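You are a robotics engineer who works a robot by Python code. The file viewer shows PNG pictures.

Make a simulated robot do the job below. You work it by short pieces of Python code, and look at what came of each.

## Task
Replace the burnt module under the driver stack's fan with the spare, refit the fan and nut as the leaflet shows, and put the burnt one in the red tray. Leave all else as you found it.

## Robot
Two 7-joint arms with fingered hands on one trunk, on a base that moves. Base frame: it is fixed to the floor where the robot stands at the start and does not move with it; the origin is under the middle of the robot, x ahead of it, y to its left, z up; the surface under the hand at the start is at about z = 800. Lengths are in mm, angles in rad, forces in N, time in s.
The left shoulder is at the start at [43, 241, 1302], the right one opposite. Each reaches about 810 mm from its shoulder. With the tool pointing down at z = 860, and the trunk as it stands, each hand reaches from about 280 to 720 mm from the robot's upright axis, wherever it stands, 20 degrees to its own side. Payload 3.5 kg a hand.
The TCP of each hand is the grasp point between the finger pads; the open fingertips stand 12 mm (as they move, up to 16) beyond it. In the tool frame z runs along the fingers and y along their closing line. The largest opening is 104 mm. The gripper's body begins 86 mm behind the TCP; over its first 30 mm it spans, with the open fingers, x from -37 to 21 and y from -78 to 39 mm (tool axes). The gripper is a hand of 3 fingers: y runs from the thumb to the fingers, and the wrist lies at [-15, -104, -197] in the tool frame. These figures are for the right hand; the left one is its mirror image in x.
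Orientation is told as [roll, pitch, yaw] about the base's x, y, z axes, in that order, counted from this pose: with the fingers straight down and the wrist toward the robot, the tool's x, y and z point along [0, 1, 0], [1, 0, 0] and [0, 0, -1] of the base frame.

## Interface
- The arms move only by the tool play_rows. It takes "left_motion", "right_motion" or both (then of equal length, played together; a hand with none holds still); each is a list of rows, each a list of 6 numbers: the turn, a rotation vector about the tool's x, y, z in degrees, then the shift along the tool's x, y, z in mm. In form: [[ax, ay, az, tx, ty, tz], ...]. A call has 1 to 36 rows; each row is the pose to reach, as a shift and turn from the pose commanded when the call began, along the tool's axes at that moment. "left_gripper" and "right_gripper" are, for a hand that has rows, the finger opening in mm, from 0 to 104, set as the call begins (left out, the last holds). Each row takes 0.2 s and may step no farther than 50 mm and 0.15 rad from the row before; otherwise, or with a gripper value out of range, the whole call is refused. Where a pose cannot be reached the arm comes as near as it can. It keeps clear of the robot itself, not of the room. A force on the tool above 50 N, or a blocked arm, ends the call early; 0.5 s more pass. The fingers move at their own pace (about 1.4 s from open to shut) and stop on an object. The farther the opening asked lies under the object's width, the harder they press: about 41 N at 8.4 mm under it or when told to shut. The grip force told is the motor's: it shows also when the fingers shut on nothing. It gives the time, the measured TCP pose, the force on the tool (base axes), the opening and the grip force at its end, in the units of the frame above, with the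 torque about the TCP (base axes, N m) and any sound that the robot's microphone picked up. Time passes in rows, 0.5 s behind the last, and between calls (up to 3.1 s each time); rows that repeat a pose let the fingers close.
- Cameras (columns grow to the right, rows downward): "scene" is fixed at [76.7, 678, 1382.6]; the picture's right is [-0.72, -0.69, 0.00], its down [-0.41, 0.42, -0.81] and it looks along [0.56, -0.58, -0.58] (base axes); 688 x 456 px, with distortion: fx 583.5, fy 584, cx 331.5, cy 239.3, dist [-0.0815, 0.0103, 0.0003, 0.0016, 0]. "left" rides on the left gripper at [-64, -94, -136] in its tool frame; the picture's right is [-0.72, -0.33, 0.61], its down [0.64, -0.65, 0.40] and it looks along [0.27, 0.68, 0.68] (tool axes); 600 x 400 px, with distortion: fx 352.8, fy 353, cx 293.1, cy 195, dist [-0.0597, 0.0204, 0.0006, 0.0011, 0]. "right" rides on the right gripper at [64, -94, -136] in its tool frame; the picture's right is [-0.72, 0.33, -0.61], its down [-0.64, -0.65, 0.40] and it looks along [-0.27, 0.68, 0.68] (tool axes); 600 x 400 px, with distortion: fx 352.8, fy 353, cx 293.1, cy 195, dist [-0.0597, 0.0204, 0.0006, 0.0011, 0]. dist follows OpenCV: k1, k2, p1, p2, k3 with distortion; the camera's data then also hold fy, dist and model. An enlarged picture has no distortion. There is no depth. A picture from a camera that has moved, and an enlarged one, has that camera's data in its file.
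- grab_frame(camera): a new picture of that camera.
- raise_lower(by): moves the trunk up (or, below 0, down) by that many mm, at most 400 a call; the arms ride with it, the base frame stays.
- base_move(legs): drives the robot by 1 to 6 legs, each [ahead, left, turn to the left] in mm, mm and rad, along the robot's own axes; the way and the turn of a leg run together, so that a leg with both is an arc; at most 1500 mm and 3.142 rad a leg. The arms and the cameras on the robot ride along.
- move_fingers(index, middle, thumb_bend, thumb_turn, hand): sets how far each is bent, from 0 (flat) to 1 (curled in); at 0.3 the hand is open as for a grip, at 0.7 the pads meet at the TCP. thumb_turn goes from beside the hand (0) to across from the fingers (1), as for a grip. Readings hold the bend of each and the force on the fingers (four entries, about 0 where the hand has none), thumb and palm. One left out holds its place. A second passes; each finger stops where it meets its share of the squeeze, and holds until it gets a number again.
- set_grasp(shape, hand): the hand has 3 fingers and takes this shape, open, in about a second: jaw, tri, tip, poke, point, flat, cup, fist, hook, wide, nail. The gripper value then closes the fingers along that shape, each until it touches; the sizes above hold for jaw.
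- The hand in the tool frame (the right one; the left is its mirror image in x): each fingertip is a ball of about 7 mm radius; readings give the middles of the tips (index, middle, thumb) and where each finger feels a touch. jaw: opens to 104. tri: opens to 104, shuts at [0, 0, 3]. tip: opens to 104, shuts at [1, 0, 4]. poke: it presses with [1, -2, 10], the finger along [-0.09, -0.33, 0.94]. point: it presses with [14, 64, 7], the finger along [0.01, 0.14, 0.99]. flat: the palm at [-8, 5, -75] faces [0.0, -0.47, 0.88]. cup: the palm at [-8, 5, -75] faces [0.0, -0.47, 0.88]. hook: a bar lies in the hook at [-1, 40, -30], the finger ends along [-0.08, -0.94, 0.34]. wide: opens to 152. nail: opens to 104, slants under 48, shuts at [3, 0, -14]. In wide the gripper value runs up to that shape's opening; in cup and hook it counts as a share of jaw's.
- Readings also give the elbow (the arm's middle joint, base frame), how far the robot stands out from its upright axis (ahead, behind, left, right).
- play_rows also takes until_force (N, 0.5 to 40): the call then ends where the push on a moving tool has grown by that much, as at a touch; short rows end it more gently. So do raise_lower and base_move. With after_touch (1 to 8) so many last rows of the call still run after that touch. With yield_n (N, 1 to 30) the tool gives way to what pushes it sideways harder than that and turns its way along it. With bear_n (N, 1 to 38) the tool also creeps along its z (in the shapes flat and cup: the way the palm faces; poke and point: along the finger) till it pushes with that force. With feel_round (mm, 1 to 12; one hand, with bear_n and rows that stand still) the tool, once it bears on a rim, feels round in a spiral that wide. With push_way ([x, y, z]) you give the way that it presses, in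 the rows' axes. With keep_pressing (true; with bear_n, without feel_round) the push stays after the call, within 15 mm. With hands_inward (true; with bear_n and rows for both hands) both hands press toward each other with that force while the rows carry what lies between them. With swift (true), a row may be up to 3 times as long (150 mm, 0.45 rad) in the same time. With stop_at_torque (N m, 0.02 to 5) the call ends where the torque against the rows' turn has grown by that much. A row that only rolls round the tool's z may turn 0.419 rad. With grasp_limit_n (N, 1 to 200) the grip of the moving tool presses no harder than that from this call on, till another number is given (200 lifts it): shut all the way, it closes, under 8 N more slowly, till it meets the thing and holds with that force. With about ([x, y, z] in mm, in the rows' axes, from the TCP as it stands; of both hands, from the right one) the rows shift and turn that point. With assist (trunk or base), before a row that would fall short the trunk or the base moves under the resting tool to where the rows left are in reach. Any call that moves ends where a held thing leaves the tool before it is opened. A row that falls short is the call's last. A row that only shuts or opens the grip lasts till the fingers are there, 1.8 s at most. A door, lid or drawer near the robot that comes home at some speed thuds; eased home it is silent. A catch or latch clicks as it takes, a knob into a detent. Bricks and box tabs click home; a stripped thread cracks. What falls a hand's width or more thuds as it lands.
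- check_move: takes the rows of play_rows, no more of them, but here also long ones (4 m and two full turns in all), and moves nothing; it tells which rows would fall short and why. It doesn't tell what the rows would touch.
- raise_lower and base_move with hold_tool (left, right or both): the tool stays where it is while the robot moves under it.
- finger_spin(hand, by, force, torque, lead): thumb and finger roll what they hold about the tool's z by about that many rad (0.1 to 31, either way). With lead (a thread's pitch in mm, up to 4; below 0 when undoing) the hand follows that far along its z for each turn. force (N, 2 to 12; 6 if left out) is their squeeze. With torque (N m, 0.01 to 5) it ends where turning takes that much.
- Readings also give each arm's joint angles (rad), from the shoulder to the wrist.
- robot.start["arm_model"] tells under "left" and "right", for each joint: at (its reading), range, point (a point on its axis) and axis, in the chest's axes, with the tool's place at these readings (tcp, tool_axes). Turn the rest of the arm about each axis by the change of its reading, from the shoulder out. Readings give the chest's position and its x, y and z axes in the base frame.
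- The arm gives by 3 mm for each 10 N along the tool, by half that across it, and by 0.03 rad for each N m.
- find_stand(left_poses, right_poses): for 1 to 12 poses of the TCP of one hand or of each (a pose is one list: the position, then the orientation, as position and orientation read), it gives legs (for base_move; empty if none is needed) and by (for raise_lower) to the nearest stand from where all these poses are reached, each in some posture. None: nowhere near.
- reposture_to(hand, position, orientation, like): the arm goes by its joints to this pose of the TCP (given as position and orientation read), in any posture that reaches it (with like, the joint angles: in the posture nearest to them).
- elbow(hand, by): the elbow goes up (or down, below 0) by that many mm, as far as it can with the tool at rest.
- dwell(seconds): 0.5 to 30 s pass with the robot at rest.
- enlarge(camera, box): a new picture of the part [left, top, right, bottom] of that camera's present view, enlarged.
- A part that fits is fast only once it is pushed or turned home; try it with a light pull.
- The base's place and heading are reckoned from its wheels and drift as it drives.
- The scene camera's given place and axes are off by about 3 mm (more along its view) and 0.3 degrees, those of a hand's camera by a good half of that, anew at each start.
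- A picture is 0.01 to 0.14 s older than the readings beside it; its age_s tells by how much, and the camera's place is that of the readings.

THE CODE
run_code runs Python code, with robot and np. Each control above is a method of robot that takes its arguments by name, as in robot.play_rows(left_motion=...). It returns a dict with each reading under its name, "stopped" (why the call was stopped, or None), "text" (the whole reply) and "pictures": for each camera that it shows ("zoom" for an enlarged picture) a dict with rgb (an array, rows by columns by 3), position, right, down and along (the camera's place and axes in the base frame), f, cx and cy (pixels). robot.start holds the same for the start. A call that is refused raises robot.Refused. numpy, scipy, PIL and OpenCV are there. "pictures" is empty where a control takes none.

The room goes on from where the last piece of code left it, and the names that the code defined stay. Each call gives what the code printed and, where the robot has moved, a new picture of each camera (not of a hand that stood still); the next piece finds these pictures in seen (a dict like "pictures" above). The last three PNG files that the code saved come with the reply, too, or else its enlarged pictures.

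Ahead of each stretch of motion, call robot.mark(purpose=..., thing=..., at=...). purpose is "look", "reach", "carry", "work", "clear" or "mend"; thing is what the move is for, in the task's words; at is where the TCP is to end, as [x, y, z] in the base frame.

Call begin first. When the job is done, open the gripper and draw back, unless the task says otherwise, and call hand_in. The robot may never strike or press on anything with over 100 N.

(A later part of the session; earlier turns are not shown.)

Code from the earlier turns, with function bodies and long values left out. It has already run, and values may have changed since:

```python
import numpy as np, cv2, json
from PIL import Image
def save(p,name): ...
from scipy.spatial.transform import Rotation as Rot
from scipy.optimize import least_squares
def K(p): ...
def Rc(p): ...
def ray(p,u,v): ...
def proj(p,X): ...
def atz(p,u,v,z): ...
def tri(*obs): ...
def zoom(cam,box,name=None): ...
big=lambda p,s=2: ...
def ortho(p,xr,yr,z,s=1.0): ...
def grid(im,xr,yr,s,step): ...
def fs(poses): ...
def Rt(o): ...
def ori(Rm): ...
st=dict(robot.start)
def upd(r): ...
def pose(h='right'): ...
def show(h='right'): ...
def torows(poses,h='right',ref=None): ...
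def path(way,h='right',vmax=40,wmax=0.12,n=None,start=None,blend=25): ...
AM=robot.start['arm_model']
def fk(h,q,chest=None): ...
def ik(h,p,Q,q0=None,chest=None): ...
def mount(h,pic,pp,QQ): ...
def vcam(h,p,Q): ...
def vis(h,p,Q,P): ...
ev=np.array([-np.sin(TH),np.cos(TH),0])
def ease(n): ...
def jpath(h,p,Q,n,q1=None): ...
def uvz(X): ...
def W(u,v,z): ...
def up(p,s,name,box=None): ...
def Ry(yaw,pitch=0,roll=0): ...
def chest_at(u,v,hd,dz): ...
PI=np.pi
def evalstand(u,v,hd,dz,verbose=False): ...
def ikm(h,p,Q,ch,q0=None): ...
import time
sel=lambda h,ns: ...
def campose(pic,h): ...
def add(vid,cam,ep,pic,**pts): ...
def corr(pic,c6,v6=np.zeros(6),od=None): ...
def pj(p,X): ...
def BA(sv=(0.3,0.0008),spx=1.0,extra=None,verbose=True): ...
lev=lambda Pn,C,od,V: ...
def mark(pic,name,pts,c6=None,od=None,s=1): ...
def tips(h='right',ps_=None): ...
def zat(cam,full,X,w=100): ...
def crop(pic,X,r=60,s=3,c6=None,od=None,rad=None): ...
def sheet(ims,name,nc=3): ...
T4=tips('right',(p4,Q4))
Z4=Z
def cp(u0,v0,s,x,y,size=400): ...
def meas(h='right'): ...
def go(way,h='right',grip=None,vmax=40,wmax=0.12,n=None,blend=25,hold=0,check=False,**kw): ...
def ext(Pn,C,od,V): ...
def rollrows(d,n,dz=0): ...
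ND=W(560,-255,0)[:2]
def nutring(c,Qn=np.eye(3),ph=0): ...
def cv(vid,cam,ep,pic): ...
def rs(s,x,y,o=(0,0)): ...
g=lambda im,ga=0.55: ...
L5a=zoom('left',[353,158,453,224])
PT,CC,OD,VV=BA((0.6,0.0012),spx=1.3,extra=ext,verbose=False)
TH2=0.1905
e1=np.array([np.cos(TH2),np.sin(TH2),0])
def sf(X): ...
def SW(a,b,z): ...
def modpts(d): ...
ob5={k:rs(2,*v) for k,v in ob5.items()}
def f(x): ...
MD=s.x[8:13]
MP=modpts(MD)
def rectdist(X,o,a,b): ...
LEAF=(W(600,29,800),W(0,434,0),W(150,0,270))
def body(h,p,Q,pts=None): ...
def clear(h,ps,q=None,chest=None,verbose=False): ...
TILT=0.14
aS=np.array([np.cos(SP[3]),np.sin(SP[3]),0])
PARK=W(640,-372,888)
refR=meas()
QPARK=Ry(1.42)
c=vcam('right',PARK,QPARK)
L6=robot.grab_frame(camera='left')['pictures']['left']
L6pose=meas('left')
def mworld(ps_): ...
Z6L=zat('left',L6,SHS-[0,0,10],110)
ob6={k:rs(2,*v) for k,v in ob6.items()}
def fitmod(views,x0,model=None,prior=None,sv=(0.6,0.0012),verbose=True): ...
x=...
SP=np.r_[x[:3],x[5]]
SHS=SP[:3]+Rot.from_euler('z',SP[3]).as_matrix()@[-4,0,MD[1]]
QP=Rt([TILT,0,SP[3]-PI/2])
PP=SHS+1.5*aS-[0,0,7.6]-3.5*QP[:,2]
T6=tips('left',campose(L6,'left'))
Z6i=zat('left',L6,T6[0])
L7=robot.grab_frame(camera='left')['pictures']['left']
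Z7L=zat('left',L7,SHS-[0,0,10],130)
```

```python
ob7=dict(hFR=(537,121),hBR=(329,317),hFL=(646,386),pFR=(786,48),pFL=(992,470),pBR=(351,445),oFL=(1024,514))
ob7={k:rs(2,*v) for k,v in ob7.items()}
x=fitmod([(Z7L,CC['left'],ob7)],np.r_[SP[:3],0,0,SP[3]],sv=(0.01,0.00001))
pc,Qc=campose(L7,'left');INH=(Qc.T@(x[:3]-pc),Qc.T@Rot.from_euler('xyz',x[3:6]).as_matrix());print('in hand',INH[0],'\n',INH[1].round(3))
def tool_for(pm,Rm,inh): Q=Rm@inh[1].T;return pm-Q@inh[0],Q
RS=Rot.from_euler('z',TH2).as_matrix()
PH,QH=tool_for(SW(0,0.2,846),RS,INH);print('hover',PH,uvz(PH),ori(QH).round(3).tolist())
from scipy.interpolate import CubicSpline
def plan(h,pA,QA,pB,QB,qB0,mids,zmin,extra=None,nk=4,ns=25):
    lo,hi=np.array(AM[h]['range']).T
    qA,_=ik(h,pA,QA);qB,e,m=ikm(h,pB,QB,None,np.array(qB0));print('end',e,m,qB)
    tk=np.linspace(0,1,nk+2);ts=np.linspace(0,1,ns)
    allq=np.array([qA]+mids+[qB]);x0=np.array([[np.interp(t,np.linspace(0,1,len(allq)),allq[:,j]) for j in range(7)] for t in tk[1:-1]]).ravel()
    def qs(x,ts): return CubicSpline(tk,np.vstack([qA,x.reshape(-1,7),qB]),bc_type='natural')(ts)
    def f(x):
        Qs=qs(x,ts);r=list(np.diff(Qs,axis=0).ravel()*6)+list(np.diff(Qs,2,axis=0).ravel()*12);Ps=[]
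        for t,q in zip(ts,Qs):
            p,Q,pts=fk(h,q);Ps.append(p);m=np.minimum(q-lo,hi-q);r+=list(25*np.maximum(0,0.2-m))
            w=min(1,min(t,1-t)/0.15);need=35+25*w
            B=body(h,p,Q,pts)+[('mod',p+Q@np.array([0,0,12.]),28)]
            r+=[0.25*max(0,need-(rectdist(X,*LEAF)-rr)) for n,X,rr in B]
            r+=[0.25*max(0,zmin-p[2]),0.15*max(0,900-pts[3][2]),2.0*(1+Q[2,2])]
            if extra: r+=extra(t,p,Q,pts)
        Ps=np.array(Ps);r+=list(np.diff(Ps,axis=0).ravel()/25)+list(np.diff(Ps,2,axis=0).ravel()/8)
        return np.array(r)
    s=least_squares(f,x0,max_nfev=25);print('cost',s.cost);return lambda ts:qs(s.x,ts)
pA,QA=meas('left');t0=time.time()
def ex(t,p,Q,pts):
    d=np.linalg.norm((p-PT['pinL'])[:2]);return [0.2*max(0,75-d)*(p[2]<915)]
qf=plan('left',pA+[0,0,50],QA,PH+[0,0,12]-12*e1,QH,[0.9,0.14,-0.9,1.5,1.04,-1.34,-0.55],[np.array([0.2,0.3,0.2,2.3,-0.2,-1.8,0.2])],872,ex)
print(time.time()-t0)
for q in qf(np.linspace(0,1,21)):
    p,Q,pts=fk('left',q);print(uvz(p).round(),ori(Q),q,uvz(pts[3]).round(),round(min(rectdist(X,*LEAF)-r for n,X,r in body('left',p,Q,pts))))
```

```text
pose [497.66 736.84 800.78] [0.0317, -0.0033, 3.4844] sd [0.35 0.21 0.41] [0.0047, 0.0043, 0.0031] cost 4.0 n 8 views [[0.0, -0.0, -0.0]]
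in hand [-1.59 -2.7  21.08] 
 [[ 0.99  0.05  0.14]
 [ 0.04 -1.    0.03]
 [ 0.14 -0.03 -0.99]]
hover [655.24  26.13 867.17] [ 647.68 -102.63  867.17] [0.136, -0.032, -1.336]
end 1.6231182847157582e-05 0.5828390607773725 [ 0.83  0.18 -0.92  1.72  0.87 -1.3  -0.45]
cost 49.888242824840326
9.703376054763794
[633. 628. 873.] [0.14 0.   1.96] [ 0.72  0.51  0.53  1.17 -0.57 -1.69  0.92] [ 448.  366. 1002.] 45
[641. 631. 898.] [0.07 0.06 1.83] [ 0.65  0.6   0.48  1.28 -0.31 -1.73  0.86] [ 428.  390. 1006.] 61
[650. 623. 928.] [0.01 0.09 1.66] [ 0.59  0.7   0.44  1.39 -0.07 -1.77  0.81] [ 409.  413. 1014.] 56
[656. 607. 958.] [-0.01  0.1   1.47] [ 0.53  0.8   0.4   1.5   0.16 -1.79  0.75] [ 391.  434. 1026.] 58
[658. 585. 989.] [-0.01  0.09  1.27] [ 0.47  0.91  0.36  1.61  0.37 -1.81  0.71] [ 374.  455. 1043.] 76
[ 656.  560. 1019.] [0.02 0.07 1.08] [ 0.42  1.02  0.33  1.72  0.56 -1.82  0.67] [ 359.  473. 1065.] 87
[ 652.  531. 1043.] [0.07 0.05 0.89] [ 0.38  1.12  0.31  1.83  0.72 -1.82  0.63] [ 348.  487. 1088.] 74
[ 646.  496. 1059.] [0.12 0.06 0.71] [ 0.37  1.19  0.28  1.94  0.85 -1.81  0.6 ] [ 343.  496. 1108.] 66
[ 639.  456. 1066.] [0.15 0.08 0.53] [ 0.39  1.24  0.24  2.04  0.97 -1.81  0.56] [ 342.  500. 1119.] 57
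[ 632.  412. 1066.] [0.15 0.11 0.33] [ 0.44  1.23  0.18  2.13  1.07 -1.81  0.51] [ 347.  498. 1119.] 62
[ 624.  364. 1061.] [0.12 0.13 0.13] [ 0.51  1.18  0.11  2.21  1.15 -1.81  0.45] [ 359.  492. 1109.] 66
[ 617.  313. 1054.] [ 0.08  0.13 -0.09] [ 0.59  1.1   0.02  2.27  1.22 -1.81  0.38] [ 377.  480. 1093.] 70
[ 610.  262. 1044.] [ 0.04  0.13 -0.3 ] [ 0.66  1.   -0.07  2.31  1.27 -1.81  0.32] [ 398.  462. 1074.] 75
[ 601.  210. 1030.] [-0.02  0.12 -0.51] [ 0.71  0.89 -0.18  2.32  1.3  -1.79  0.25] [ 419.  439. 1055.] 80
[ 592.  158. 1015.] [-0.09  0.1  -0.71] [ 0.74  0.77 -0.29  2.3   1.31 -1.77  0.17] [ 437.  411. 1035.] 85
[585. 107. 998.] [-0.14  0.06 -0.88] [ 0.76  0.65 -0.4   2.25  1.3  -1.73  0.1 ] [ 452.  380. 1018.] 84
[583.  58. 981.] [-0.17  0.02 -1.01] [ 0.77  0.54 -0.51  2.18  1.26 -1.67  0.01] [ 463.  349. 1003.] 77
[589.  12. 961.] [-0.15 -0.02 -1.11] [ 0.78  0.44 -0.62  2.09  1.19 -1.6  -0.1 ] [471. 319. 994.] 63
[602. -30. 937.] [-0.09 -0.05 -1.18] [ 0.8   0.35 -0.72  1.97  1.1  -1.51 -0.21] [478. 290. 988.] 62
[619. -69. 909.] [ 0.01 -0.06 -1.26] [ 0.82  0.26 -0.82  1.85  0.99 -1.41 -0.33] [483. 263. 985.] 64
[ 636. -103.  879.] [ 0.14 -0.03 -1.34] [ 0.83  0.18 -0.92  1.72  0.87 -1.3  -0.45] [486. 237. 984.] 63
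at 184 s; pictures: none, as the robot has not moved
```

```python
def ex(t,p,Q,pts):
    d=np.linalg.norm((p-PT['pinL'])[:2]);return [0.2*max(0,75-d)*(p[2]<915),0.06*max(0,p[2]-915)]
qf=plan('left',pA+[0,0,50],QA,PH+[0,0,12]-12*e1,QH,[0.9,0.14,-0.9,1.5,1.04,-1.34,-0.55],[np.array([0.4,0.4,0.5,1.9,-0.4,-1.8,0.6]),np.array([0.1,0.2,0.0,2.3,0,-1.8,0.1]),np.array([0.4,0.2,-0.6,2.2,0.4,-1.7,0.0])],872,ex)
for q in qf(np.linspace(0,1,21)):
    p,Q,pts=fk('left',q);print(uvz(p).round(),ori(Q),q,uvz(pts[3]).round(),round(min(rectdist(X,*LEAF)-r for n,X,r in body('left',p,Q,pts))))
def timed(poses,vmax,wmax,n=None,ramp=0.2):
    P_=np.array([p for p,Q in poses]);Rr=Rot.from_matrix([Q for p,Q in poses])
    seg=np.maximum(np.linalg.norm(np.diff(P_,axis=0),axis=1)/vmax,(Rr[1:]*Rr[:-1].inv()).magnitude()/wmax)+1e-9;s=np.r_[0,np.cumsum(seg)]
    if n is None:n=int(np.ceil(s[-1]/(1-ramp)))
    tt=np.linspace(0,1,401); v=np.minimum(1,np.minimum(tt,1-tt)/ramp); c=np.cumsum(v); c=(c-c[0])/(c[-1]-c[0]);si=np.interp(np.arange(1,n+1)/n,tt,c)*s[-1];si[-1]=s[-1]
    from scipy.spatial.transform import Slerp
    Rs=Slerp(s,Rr)(si).as_matrix();return [(np.array([np.interp(x,s,P_[:,k]) for k in range(3)]),Rs[i]) for i,x in enumerate(si)]
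dense=[(pA+[0,0,z],QA) for z in (0,15,30,40)]+[fk('left',q)[:2] for q in qf(np.linspace(0.01,1,100))]+[(PH,QH)]
ps=timed(dense,42,0.135,ramp=0.15);print(len(ps))
rowsL=torows(ps,'left',(pA,QA));print(robot.check_move(left_motion=rowsL[:36])['text']);q=clear('left',ps)
```

```text
end 1.6231182847157582e-05 0.5828390607773725 [ 0.83  0.18 -0.92  1.72  0.87 -1.3  -0.45]
cost 41.65877001911024
[633. 628. 873.] [0.14 0.   1.96] [ 0.72  0.51  0.53  1.17 -0.57 -1.69  0.92] [ 448.  366. 1002.] 45
[621. 617. 872.] [0.07 0.08 1.86] [ 0.59  0.51  0.59  1.36 -0.39 -1.73  0.84] [419. 368. 982.] 52
[608. 602. 879.] [0.01 0.12 1.73] [ 0.46  0.51  0.64  1.55 -0.22 -1.76  0.75] [389. 371. 967.] 50
[595. 582. 888.] [-0.04  0.14  1.57] [ 0.33  0.51  0.69  1.73 -0.04 -1.79  0.67] [358. 374. 956.] 64
[581. 557. 897.] [-0.07  0.14  1.38] [ 0.21  0.51  0.73  1.88  0.13 -1.81  0.59] [328. 376. 950.] 87
[569. 527. 903.] [-0.09  0.15  1.18] [ 0.1   0.51  0.76  2.01  0.31 -1.81  0.5 ] [299. 378. 947.] 74
[558. 492. 905.] [-0.1   0.16  0.96] [ 0.    0.51  0.77  2.12  0.48 -1.81  0.42] [274. 380. 947.] 66
[549. 452. 905.] [-0.11  0.18  0.74] [-0.07  0.51  0.76  2.2   0.63 -1.81  0.34] [255. 382. 949.] 62
[542. 409. 903.] [-0.15  0.2   0.52] [-0.11  0.51  0.73  2.25  0.77 -1.8   0.27] [245. 383. 951.] 60
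[538. 364. 901.] [-0.2   0.22  0.29] [-0.12  0.52  0.66  2.29  0.89 -1.81  0.2 ] [244. 382. 951.] 60
[536. 317. 900.] [-0.25  0.22  0.07] [-0.1   0.52  0.56  2.31  0.99 -1.81  0.14] [251. 381. 949.] 60
[534. 271. 900.] [-0.31  0.2  -0.15] [-0.05  0.52  0.44  2.32  1.06 -1.81  0.08] [265. 377. 945.] 61
[533. 225. 900.] [-0.36  0.17 -0.35] [ 0.02  0.51  0.3   2.31  1.12 -1.8   0.02] [283. 370. 941.] 64
[533. 178. 900.] [-0.4   0.12 -0.54] [ 0.1   0.49  0.14  2.29  1.15 -1.79 -0.03] [304. 359. 936.] 68
[534. 131. 901.] [-0.41  0.06 -0.71] [ 0.19  0.46 -0.02  2.25  1.17 -1.76 -0.08] [328. 346. 933.] 73
[537.  85. 901.] [-0.4   0.   -0.86] [ 0.28  0.42 -0.19  2.2   1.16 -1.71 -0.14] [353. 330. 932.] 74
[545.  40. 900.] [-0.35 -0.04 -0.99] [ 0.39  0.38 -0.35  2.13  1.13 -1.65 -0.19] [380. 312. 934.] 70
[560.  -1. 897.] [-0.28 -0.07 -1.09] [ 0.5   0.33 -0.51  2.05  1.09 -1.58 -0.25] [408. 294. 940.] 61
[580. -39. 891.] [-0.17 -0.08 -1.18] [ 0.61  0.28 -0.65  1.95  1.03 -1.49 -0.32] [436. 275. 951.] 61
[606. -73. 885.] [-0.03 -0.07 -1.26] [ 0.72  0.23 -0.79  1.84  0.95 -1.4  -0.38] [462. 256. 966.] 61
[ 636. -103.  879.] [ 0.14 -0.03 -1.34] [ 0.83  0.18 -0.92  1.72  0.87 -1.3  -0.45] [486. 237. 984.] 63
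34
left hand would fall short: row 29, 30, 31, 32, 33, 34 (row 29: joint 6, 7 at its end (1 is at the shoulder); short by 21.0 mm and 3.473 rad; another posture of the arm reaches the last pose; with assist the robot looks for a place from which the rows are in reach)
left fingertips at the last pose, as now bent (base frame): [[660.0, 15.0, 864.0], [658.0, 32.0, 920.0], [655.0, 41.0, 865.0]]
[(30, ('wrist', 'leaf'), 0), (40, ('fore', 'leaf'), 0), (50, ('cam', 'leaf'), 4), (53, ('j7', 'leaf'), 33), (59, ('fing', 'leaf'), 16)]
at 184 s; pictures: scene
```

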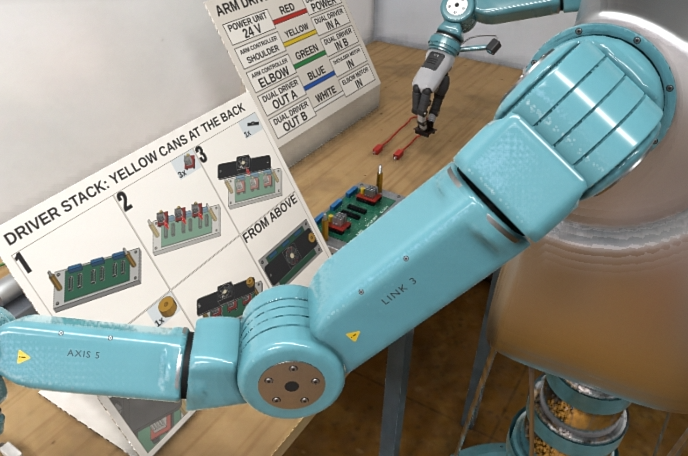

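```python
def torows(poses,h='right',ref=None):
    p0,Q0=ref if ref is not None else pose(h);out=[];last=np.zeros(3)
    for p,Q in poses:
        w=Rot.from_matrix(Q0.T@Q).as_rotvec();a=np.linalg.norm(w)
        if a>1e-6:
            w2=w*(1-2*PI/a)
            if np.linalg.norm(w2-last)<np.linalg.norm(w-last): w=w2
        last=w;out.append([float(v) for v in np.round(np.r_[np.degrees(w),Q0.T@(p-p0)],3)])
    return out
rowsL=torows(ps,'left',(pA,QA));print(np.array(rowsL)[26:]);print(robot.check_move(left_motion=rowsL)['text'])
```

```text
[[  14.09   -7.83  172.87  202.55 -588.42  -47.39]
 [   6.59   -7.75  178.21  192.07 -628.21  -44.33]
 [  -3.39   -6.81  182.33  176.69 -664.52  -40.8 ]
 [ -12.99   -5.39  184.87  161.75 -690.83  -38.32]
 [ -20.71   -3.97  186.27  149.86 -708.09  -37.09]
 [ -25.88   -2.92  186.96  140.86 -718.52  -35.75]
 [ -25.88   -2.92  186.96  131.59 -720.15  -28.64]
 [ -25.88   -2.92  186.96  128.67 -720.66  -26.4 ]]
every row is in reach
left fingertips at the last pose, as now bent (base frame): [[660.0, 15.0, 864.0], [658.0, 32.0, 920.0], [655.0, 41.0, 865.0]]
at 184 s; pictures: scene
```

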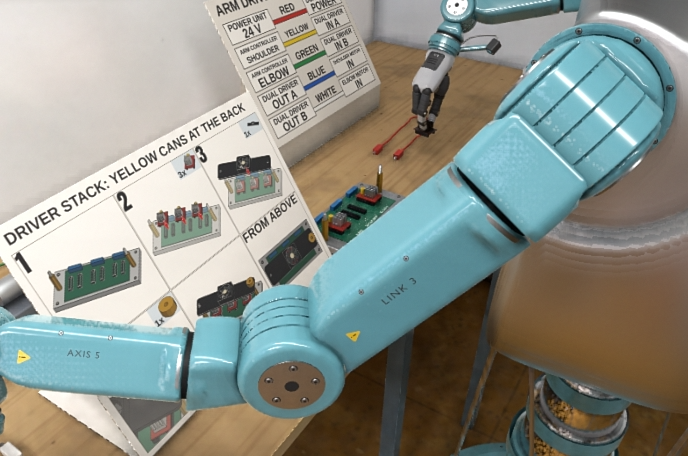

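```python
PI_,QI_=tool_for(SW(0,0.2,815),RS,INH);print([(n,round(rectdist(X,*LEAF)-r)) for n,X,r in body('left',PI_,QI_)])
robot.mark(purpose='carry',thing='spare module',at=list(PH))
r=upd(robot.play_rows(left_motion=rowsL)); show('left'); print(st['chest position'],st['right_position'])
```

```text
[('cam', 90), ('palm', 106), ('palm2', 58), ('j7', 41), ('wrist', 33), ('fing', 155), ('thumb', 73), ('tips', 108)]
t 191.4 stopped None
  left position [657.7, 26.2, 868.5]
  left orientation [0.136, -0.036, -1.332]
  left force [-0.6, -0.6, -1.1]
  left moment [0.01, -0.02, -0.01]
  left grip_width 10.5
  left grasp_force 30.5
  left finger forces [28.4, 0.1, 0.0, 0.0, 28.5, 0.0]
  left fingertips [[-0.9, 11.0, 4.1], [9.3, -2.3, -58.8], [0.1, -14.9, 1.8]]
  left joint angles [0.806, 0.148, -0.874, 1.649, 0.859, -1.293, -0.532]
  left elbow [427.0, 315.3, 975.3]
[243.7, 24.7, 1204.6] [700.3, -240.7, 885.9]
at 191 s; pictures: scene, left
```

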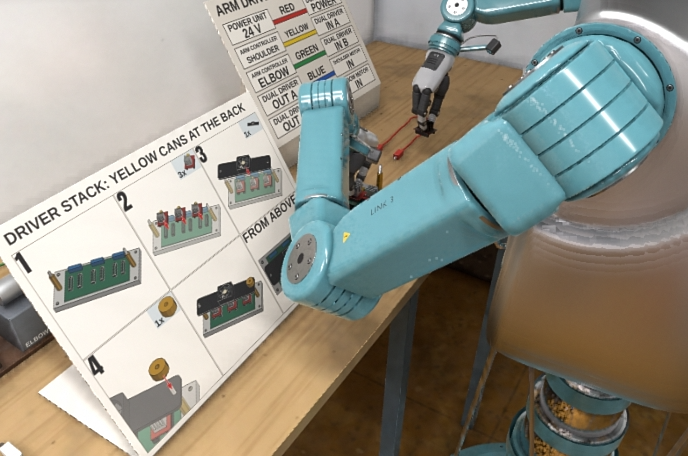

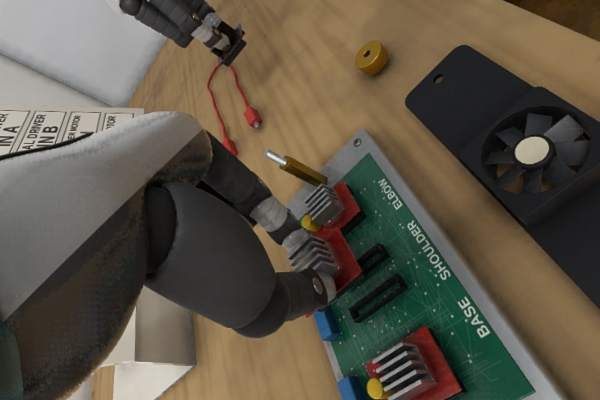

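```python
L8=robot.grab_frame(camera='left')['pictures']['left'];L8pose=meas('left');R15=robot.grab_frame(camera='right')['pictures']['right']
def held(h='left',inh=None,ps_=None):
    p,Q=ps_ if ps_ is not None else meas(h);inh=inh or INH;return p+Q@inh[0],Q@inh[1]
SK={}
for sn,sb in(('L',1),('R',-1)):
    for fn,a in(('F',-1),('B',1)):
        SK['s'+sn+fn+'o']=SW(18.2*a,14.9*sb+0.2,820.8);SK['s'+sn+fn+'i']=SW(18.2*a,7.1*sb+0.2,820.8)
pm,Rm=held('left',ps_=campose(L8,'left'));mw={k:pm+Rm@v for k,v in MP.items()}
Z8L=zoom('left',[275,215,435,335]);Z15=zat('right',R15,SW(0,0,840),100)
def mark(pic,name,pts,c6=None,od=None,s=1,gam=1):
    q=corr(pic,c6 if c6 is not None else np.zeros(6),od=od);im=g(pic['rgb'],gam)
    im=cv2.resize(im,None,fx=s,fy=s,interpolation=cv2.INTER_CUBIC) if s!=1 else im.copy()
    for X in pts:
        X=np.array(X,float);u,v=(pj(q,X[:3])+0.5)*s-0.5
        cv2.drawMarker(im,(int(round(u)),int(round(v))),(0,255,255),cv2.MARKER_CROSS,7,1)
        if len(X)>3: cv2.circle(im,(int(round(u)),int(round(v))),int(round(s*X[3]*q['f']/((X[:3]-q['position'])@q['along']))),(0,255,255),1)
    Image.fromarray(im).save(name)
mark(Z8L,'a.png',list(mw.values())+list(SK.values()),CC['left'],s=2,gam=0.6)
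mark(Z15,'b.png',list(mw.values())+list(SK.values())+[PT['pinR'],PT['pinL']],CC['right'],s=2,gam=0.6)
Z8Lr={n:zat('left',L8,PT[n]) for n in('FR','pinR')};Z15r={n:zat('right',R15,PT[n]) for n in('FR','BR','FL','pinR')}
sheet([crop(Z8Lr[n],PT[n],100,2,CC['left']) for n in Z8Lr]+[crop(Z15r[n],PT[n],100,2,CC['right']) for n in Z15r],'c.png')
print(sf(pm),Rot.from_matrix(RS.T@Rm).as_euler('xyz').round(4).tolist())
```

```text
[  2.96   0.08 846.42] [-0.0034, 0.0004, 0.0068]
at 191 s; pictures: a.png, b.png, c.png
```

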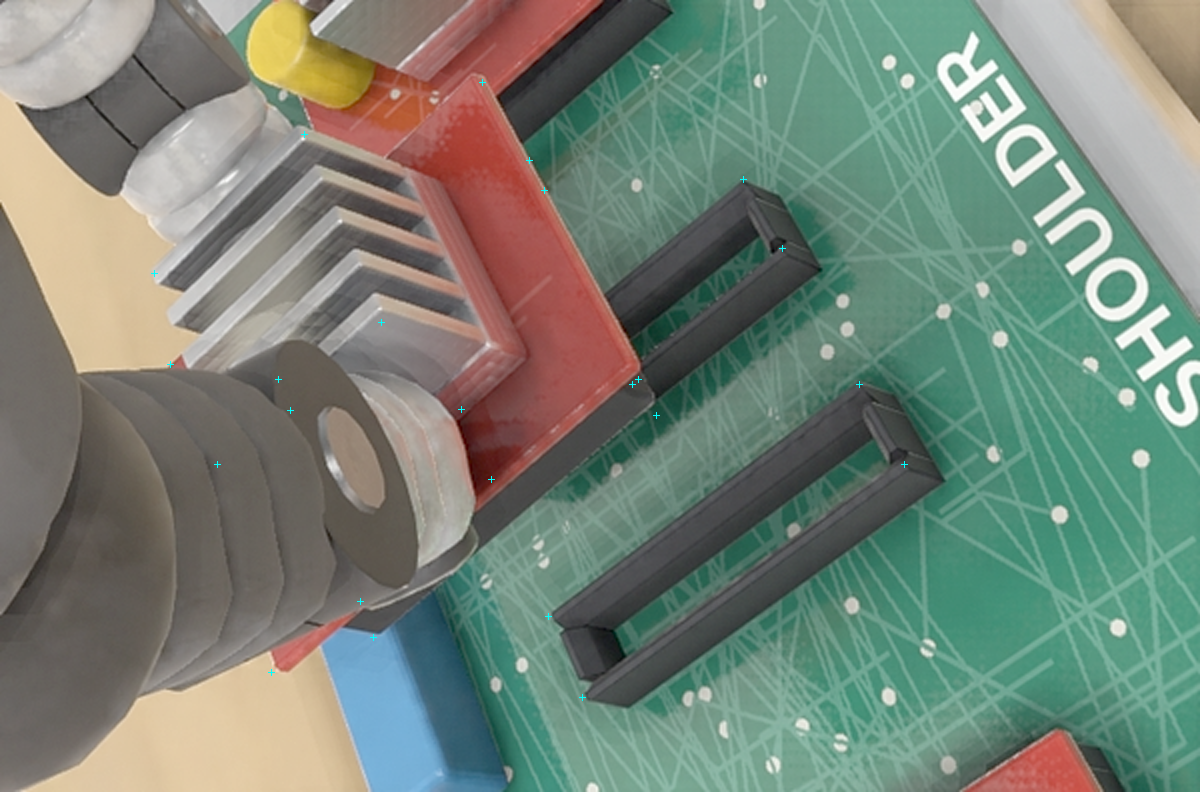

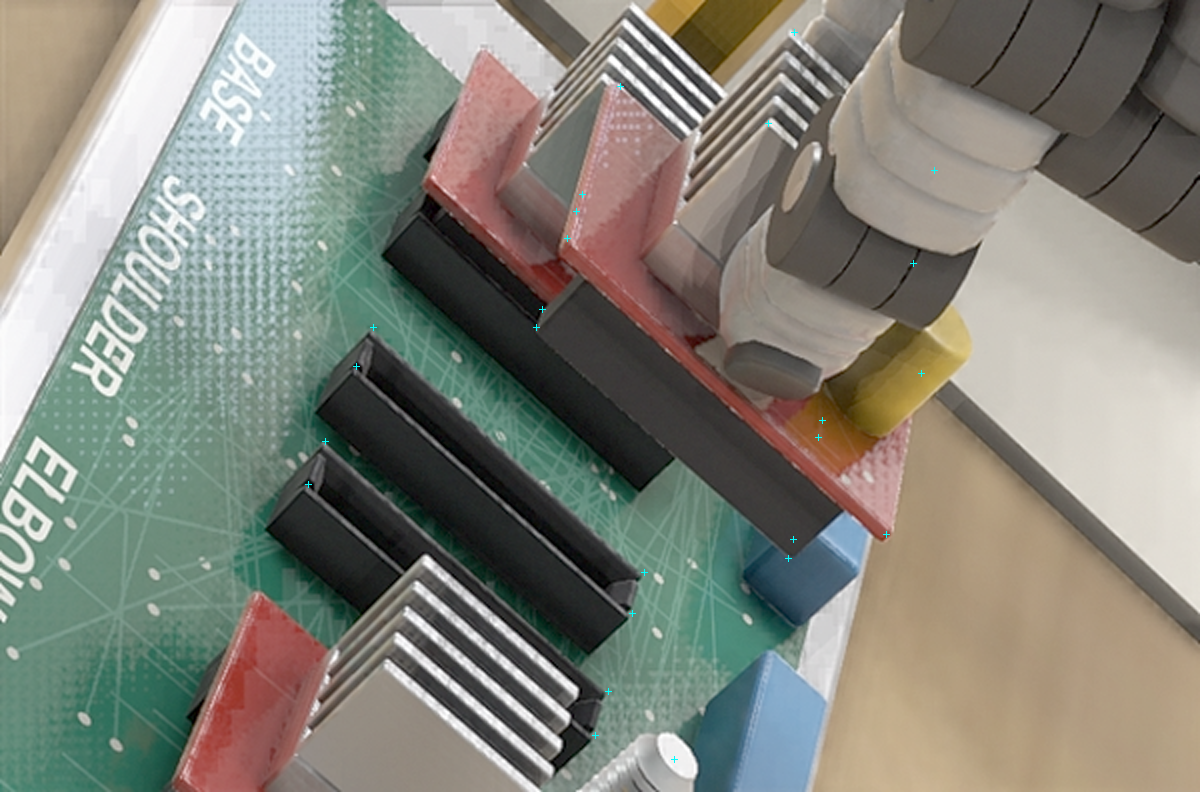

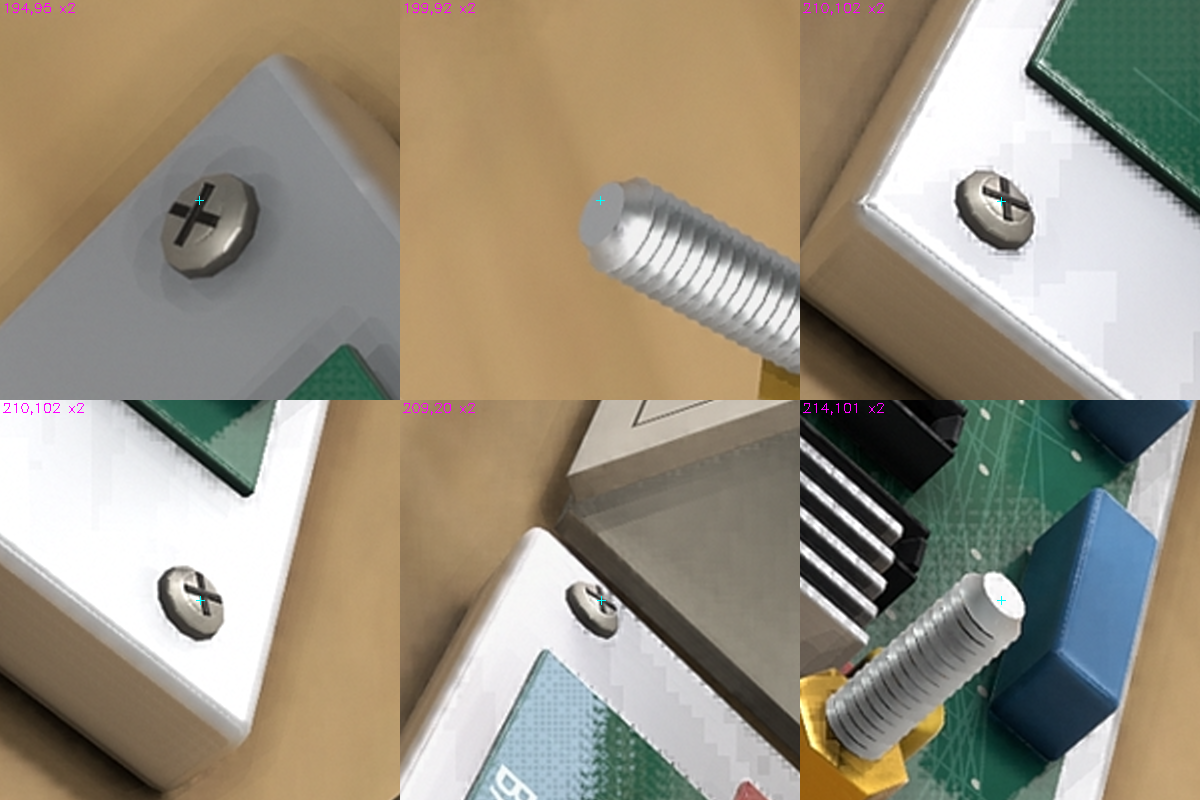

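```python
def fit2(views,p0,R0_,model,prior=None,sv=(1.0,0.002),spx=1.3):
    """views: dict id -> (c6,[(pic,{name:uv})...]); names in model move with the thing, others are fixed landmarks"""
    LM=dict(PT);LM.update(SK);ids=list(views)
    def f(x):
        Rm=Rot.from_rotvec(x[3:6]).as_matrix()@R0_;r=[]
        for i,k in enumerate(ids):
            v6=x[6+6*i:12+6*i];c6,L_=views[k]
            for pic,ob,moving in L_:
                cam=corr(pic,c6,v6)
                for n,uv in ob.items():
                    X=x[:3]+Rm@model[n] if moving else LM[n];d=(X-cam['position'])@cam['along']
                    r+=list((pj(cam,X)-uv)/np.hypot(spx,0.12*cam['f']/d))
            r+=list(v6[:3]/sv[0])+list(v6[3:]/sv[1])
        if prior: r+=list(prior(x[:3],Rm))
        return np.array(r)
    s=least_squares(f,np.r_[p0,np.zeros(3+6*len(ids))],x_scale='jac');sd=np.sqrt(np.diag(np.linalg.inv(s.jac.T@s.jac)))
    Rm=Rot.from_rotvec(s.x[3:6]).as_matrix()@R0_
    print('stack frame',sf(s.x[:3]),'rpy',Rot.from_matrix(RS.T@Rm).as_euler('xyz').round(4).tolist(),'sd',sd[:3],sd[3:6].round(4).tolist(),'cost',round(2*s.cost,1),'n',len(s.fun)-len(s.x))
    V=dict(zip(ids,s.x[6:].reshape(-1,6)));print({k:(v[:3].round(2).tolist(),(v[3:]*1000).round(1).tolist()) for k,v in V.items()})
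    return s.x[:3],Rm,V
R2_=lambda **d:{k:rs(2,*v) for k,v in d.items()}
vL=[(Z8L,R2_(hFR=(304,133),hBR=(156,273),hFL=(386,312),pFR=(478,74),pFL=(634,371),pBR=(171,361),pBL=(273,656),oFL=(654,402),oBL=(381,633)),True),
    (Z8L,R2_(sRFo=(746,181),sRFi=(783,248),sLFi=(864,385),sLFo=(906,462),sLBi=(552,617),sLBo=(585,696)),False),
    (Z8Lr['FR'],dict(FR=cp(194,95,2,195,215)),False),(Z8Lr['pinR'],dict(pinR=cp(199,92,2,601,214)),False)]
vR=[(Z15,R2_(pFL=(613,78),pFR=(567,246),pBR=(887,535),hFL=(793,30),hFR=(773,121),oFR=(539,327),oBR=(790,555)),True),
    (Z15,R2_(sLFo=(371,332),sLFi=(355,370),sRFi=(324,446),sRFo=(307,487),sLBo=(641,577),sLBi=(630,615),sRBi=(604,695)),False),
    (Z15r['FR'],dict(FR=cp(210,102,2,1002,200)),False),(Z15r['BR'],dict(BR=cp(210,102,2,202,598)),False),(Z15r['FL'],dict(FL=cp(209,20,2,601,599)),False),(Z15r['pinR'],dict(pinR=cp(214,101,2,1003,598)),False)]
pm1,Rm1,V1=fit2({'L':(CC['left'],vL),'R':(CC['right'],vR)},pm,Rm,MP)
_=fit2({'L':(CC['left'],vL)},pm,Rm,MP);_=fit2({'R':(CC['right'],vR)},pm,Rm,MP)
print('hand',L8pose[0],campose(L8,'left')[0]+Rc(L8).T@V1['L'][:3],pose('left')[0])
```

```text
stack frame [  2.58  -0.48 846.96] rpy [-0.0078, 0.0017, 0.0213] sd [0.12 0.16 0.13] [0.006, 0.004, 0.004] cost 62.7 n 64
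{'L': ([-0.76, -0.3, -1.33], [1.1, 2.0, 2.7]), 'R': ([-0.49, 0.28, -0.17], [1.0, 1.3, 0.3])}
stack frame [  3.17  -1.2  845.96] rpy [-0.0144, -0.0013, 0.0175] sd [0.51 0.38 0.65] [0.0075, 0.0067, 0.0054] cost 29.8 n 28
{'L': ([-0.54, -0.04, -1.05], [2.2, 1.4, 2.8])}
stack frame [  1.97  -1.77 847.73] rpy [0.0008, 0.0128, 0.0476] sd [0.2  1.82 0.84] [0.011, 0.0069, 0.01] cost 19.7 n 30
{'R': ([-0.42, 0.41, -0.4], [1.1, 1.1, 0.4])}
hand [657.94  26.42 868.05] [657.85  27.09 869.06] [657.7  26.2 868.5]
at 191 s; pictures: none, as the robot has not moved
```

```python
p,Q=meas('left');INH=(Q.T@(pm1-p),Q.T@Rm1)
pa,Qa=tool_for(SW(0,0.2,834),RS,INH);pb,Qb=tool_for(SW(0,0.2,824),RS,INH)
r=go([(pa,Qa),(pb,Qb)],'left',vmax=6,wmax=0.02,blend=4); show('left')
def look2(model,X,wl=150,wr=80,extra=()):
    global Lc,Rcur,ZL,ZR
    Lc=robot.grab_frame(camera='left')['pictures']['left'];Rcur=robot.grab_frame(camera='right')['pictures']['right']
    pm,Rm=held('left');mw=[pm+Rm@v for v in model.values()]
    ZL=zat('left',Lc,X,wl);ZR=zat('right',Rcur,X,wr)
    mark(ZL,'a.png',mw+list(extra),CC['left'],s=2,gam=0.6);mark(ZR,'b.png',mw+list(extra),CC['right']+V1['R'],s=2,gam=0.6)
    print('by readings',sf(pm),Rot.from_matrix(RS.T@Rm).as_euler('xyz').round(4).tolist());return pm,Rm
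pm,Rm=look2(MP,SW(-3,0,826),extra=SK.values(),wl=150,wr=100)
```

```text
t 192.8 stopped None
  left position [655.8, 26.3, 843.8]
  left orientation [0.139, -0.027, -1.35]
  left force [-0.3, -0.4, 0.4]
  left moment [0.0, 0.0, -0.01]
  left grip_width 10.5
  left grasp_force 30.6
  left finger forces [28.5, 0.1, 0.0, 0.0, 28.5, 0.0]
  left fingertips [[-0.9, 11.0, 4.1], [9.3, -2.3, -58.8], [0.1, -14.9, 1.8]]
  left joint angles [0.78, 0.154, -0.895, 1.611, 0.855, -1.248, -0.583]
  left elbow [420.0, 318.0, 969.6]
by readings [  0.76   0.11 823.03] [0.0004, -0.0015, 0.002]
at 193 s; pictures: scene, left, a.png, b.png
```

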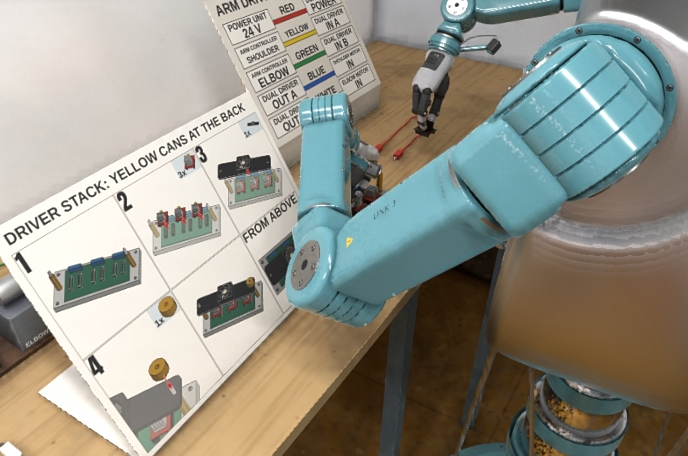

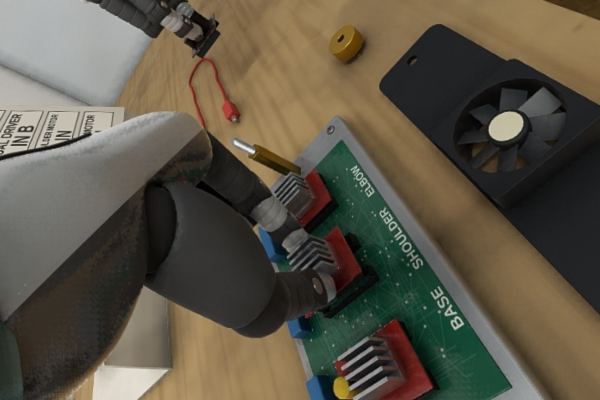

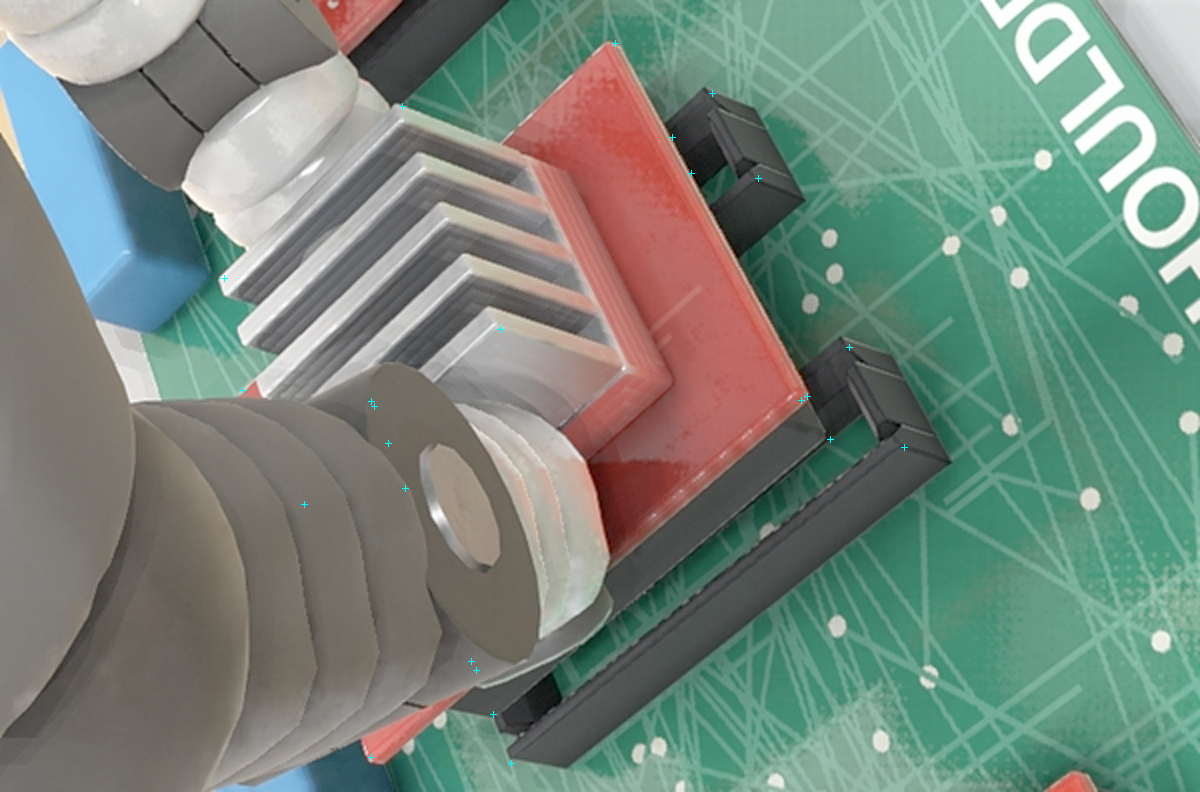

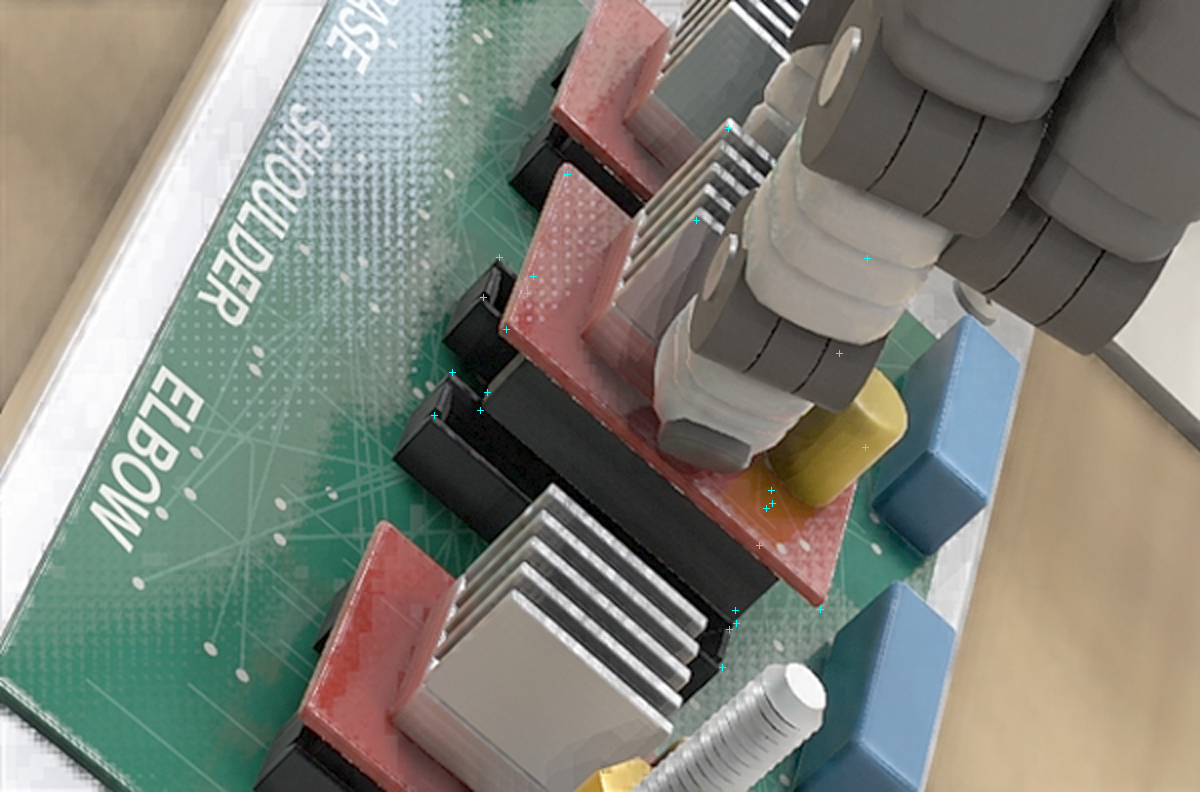

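```python
vL=[(ZL,R2_(hFR=(398,103),hBR=(219,281),hFL=(498,325),pFR=(610,42),pFL=(801,396),pBR=(241,391),pBL=(362,741),oFL=(827,437),oBL=(492,716)),True),
    (ZL,R2_(sRFo=(708,87),sRFi=(755,170),sLFi=(842,337),sLFo=(897,437),sLBo=(507,752)),False)]
vR=[(ZR,R2_(pFL=(567,163),pFR=(505,327),pBR=(823,597),hFL=(731,120),hFR=(699,214),oFR=(482,405),oBR=(733,616)),True),
    (ZR,R2_(sLFo=(500,259),sLFi=(483,298),sRFi=(452,375),sRFo=(434,417),sRBo=(721,663),pinR=(803,688)),False)]
pm2,Rm2,V2=fit2({'L':(CC['left'],vL),'R':(CC['right']+V1['R'],vR)},pm,Rm,MP,sv=(0.7,0.0012))
```

```text
stack frame [  0.64   0.93 823.52] rpy [0.0058, -0.0067, 0.0081] sd [0.12 0.14 0.13] [0.0055, 0.0038, 0.0037] cost 48.8 n 48
{'L': ([0.17, 0.27, -0.96], [-0.5, 0.0, -0.0]), 'R': ([0.0, 0.17, -0.34], [0.1, -0.1, 0.5])}
at 193 s; pictures: none, as the robot has not moved
```

```python
p,Q=meas('left');INH=(Q.T@(pm2-p),Q.T@Rm2)
ps=[tool_for(SW(0,0.2,z),Rm2,INH) for z in (822.6,821.5,820,818.5,817,815.5,814,812.5,811,809.5,808)]
robot.mark(purpose='work',thing='spare module',at=list(tool_for(SW(0,0.2,815),Rm2,INH)[0]))
r=upd(robot.play_rows(left_motion=torows(ps,'left',(p,Q)),until_force=18)); show('left'); print(r['text'][-120:])
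pm,Rm=look2(MP,SW(-3,0,826),extra=SK.values(),wl=150,wr=100)
```

```text
t 195.2 stopped None
  left position [655.4, 25.1, 835.0]
  left orientation [0.145, -0.033, -1.351]
  left force [-3.4, 4.0, 11.5]
  left moment [-0.07, 0.01, 0.01]
  left grip_width 10.4
  left grasp_force 29.7
  left finger forces [33.7, 0.0, 0.0, 0.1, 31.7, 0.0]
  left fingertips [[-0.9, 11.0, 4.1], [9.3, -2.3, -58.8], [0.1, -14.9, 1.8]]
  left joint angles [0.766, 0.154, -0.902, 1.592, 0.85, -1.218, -0.6]
  left elbow [416.7, 314.8, 970.7]
, 25.3, 1205.0]
chest axes: [[0.9815, 0.1431, -0.1274], [-0.1444, 0.9895, -0.0004], [0.126, 0.0188, 0.9919]]
heard: snap
by readings [ -0.03  -0.19 814.14] [-0.0003, -0.0117, 0.0066]
at 195 s; pictures: scene, left, a.png, b.png
```

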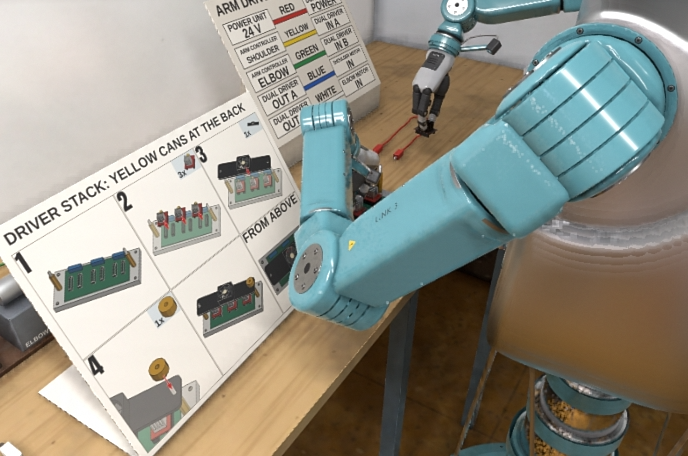

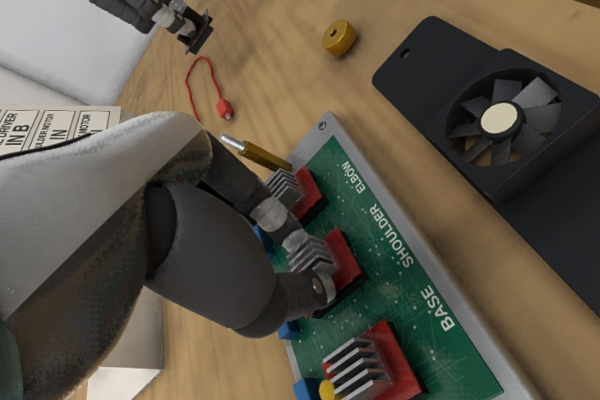

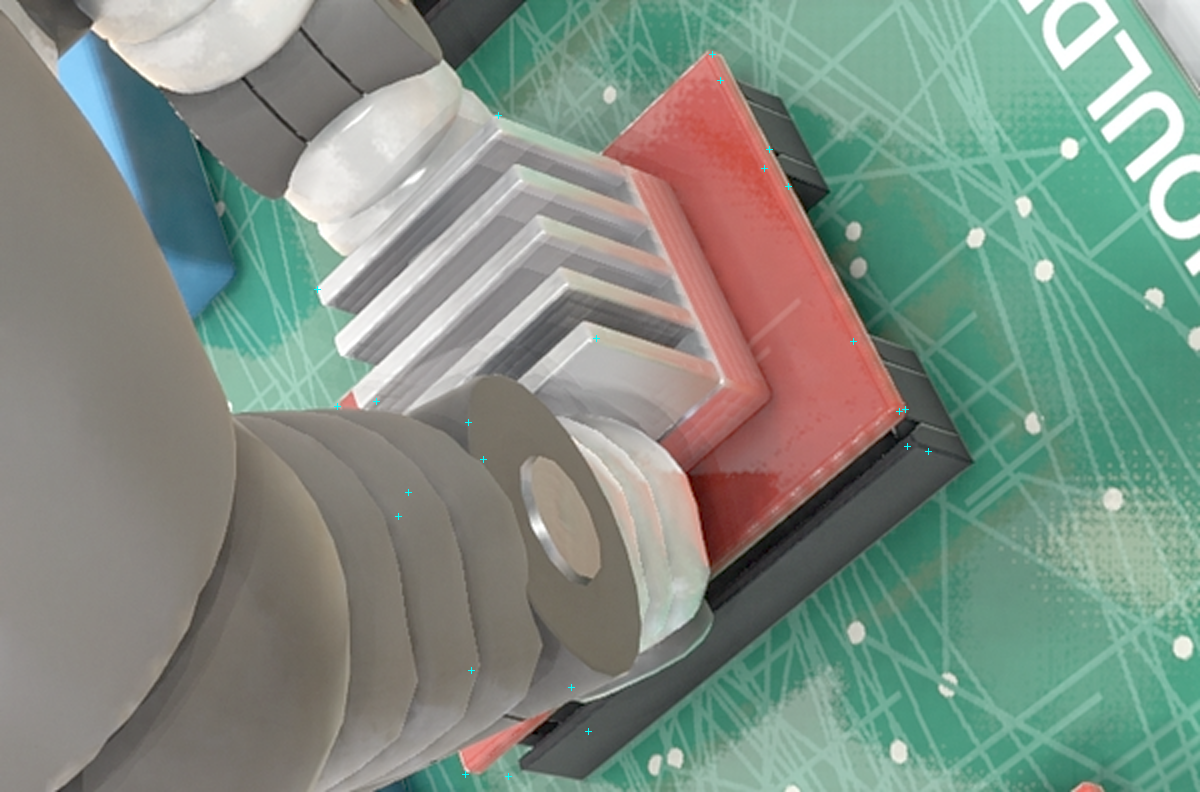

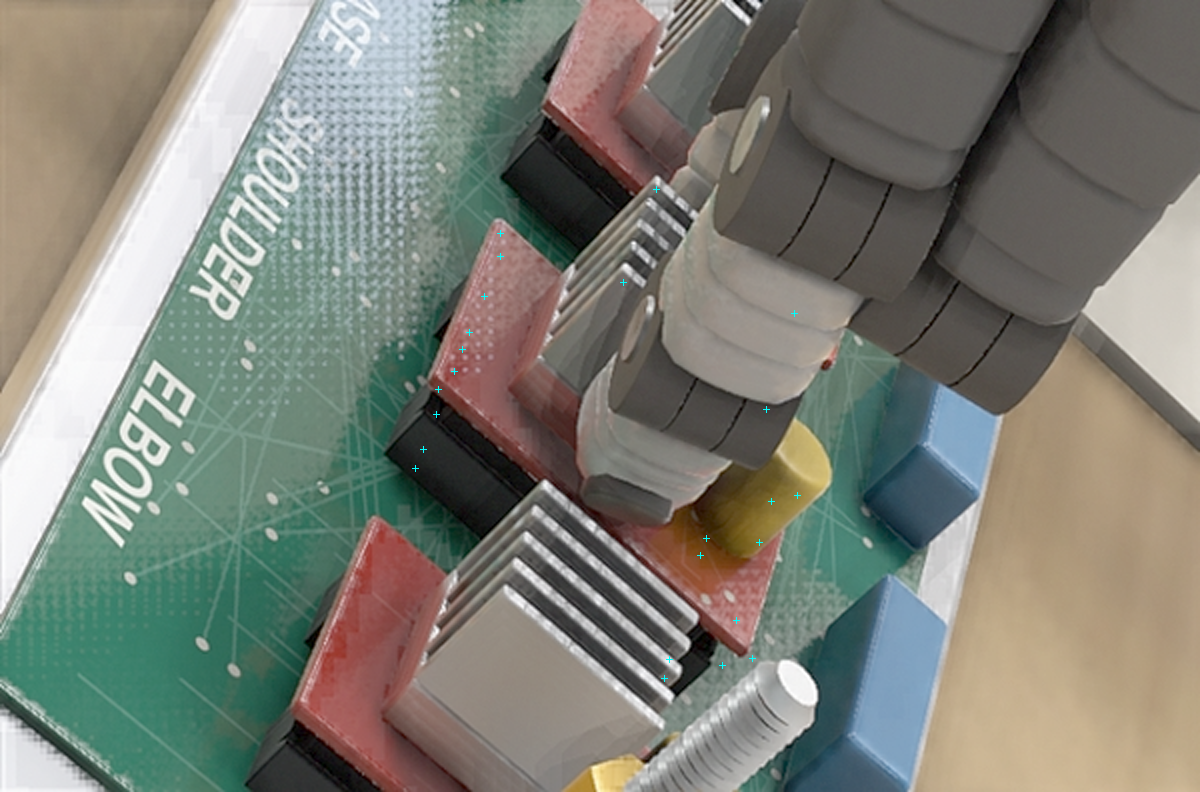

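```python
p,Q=meas('left')
ps=[(p+[0,0,z],Q) for z in (3,6,8,9,9,9)]
r=upd(robot.play_rows(left_motion=torows(ps,'left',(p,Q)))); show('left'); print(r['text'][-60:],r.get('left_mean force'))
pm,Rm=look2(MP,SW(-3,0,826),extra=SK.values(),wl=150,wr=100)
```

```text
t 196.5 stopped None
  left position [654.7, 25.6, 835.8]
  left orientation [0.14, -0.028, -1.354]
  left force [1.5, 0.6, -3.8]
  left moment [-0.03, -0.01, -0.03]
  left grip_width 10.3
  left grasp_force 30.2
  left finger forces [28.1, 0.1, 0.0, 0.0, 27.5, 0.0]
  left fingertips [[-0.9, 11.0, 4.1], [9.3, -2.3, -58.8], [0.1, -14.9, 1.8]]
  left joint angles [0.77, 0.154, -0.902, 1.597, 0.85, -1.229, -0.595]
  left elbow [417.0, 315.3, 971.9]
.1286], [-0.1442, 0.9895, 0.0001], [0.1273, 0.0185, 0.9917]] [1.97, -0.11, -3.76]
by readings [ -0.42   0.71 815.44] [0.0058, -0.0078, 0.0048]
at 197 s; pictures: scene, a.png, b.png
```

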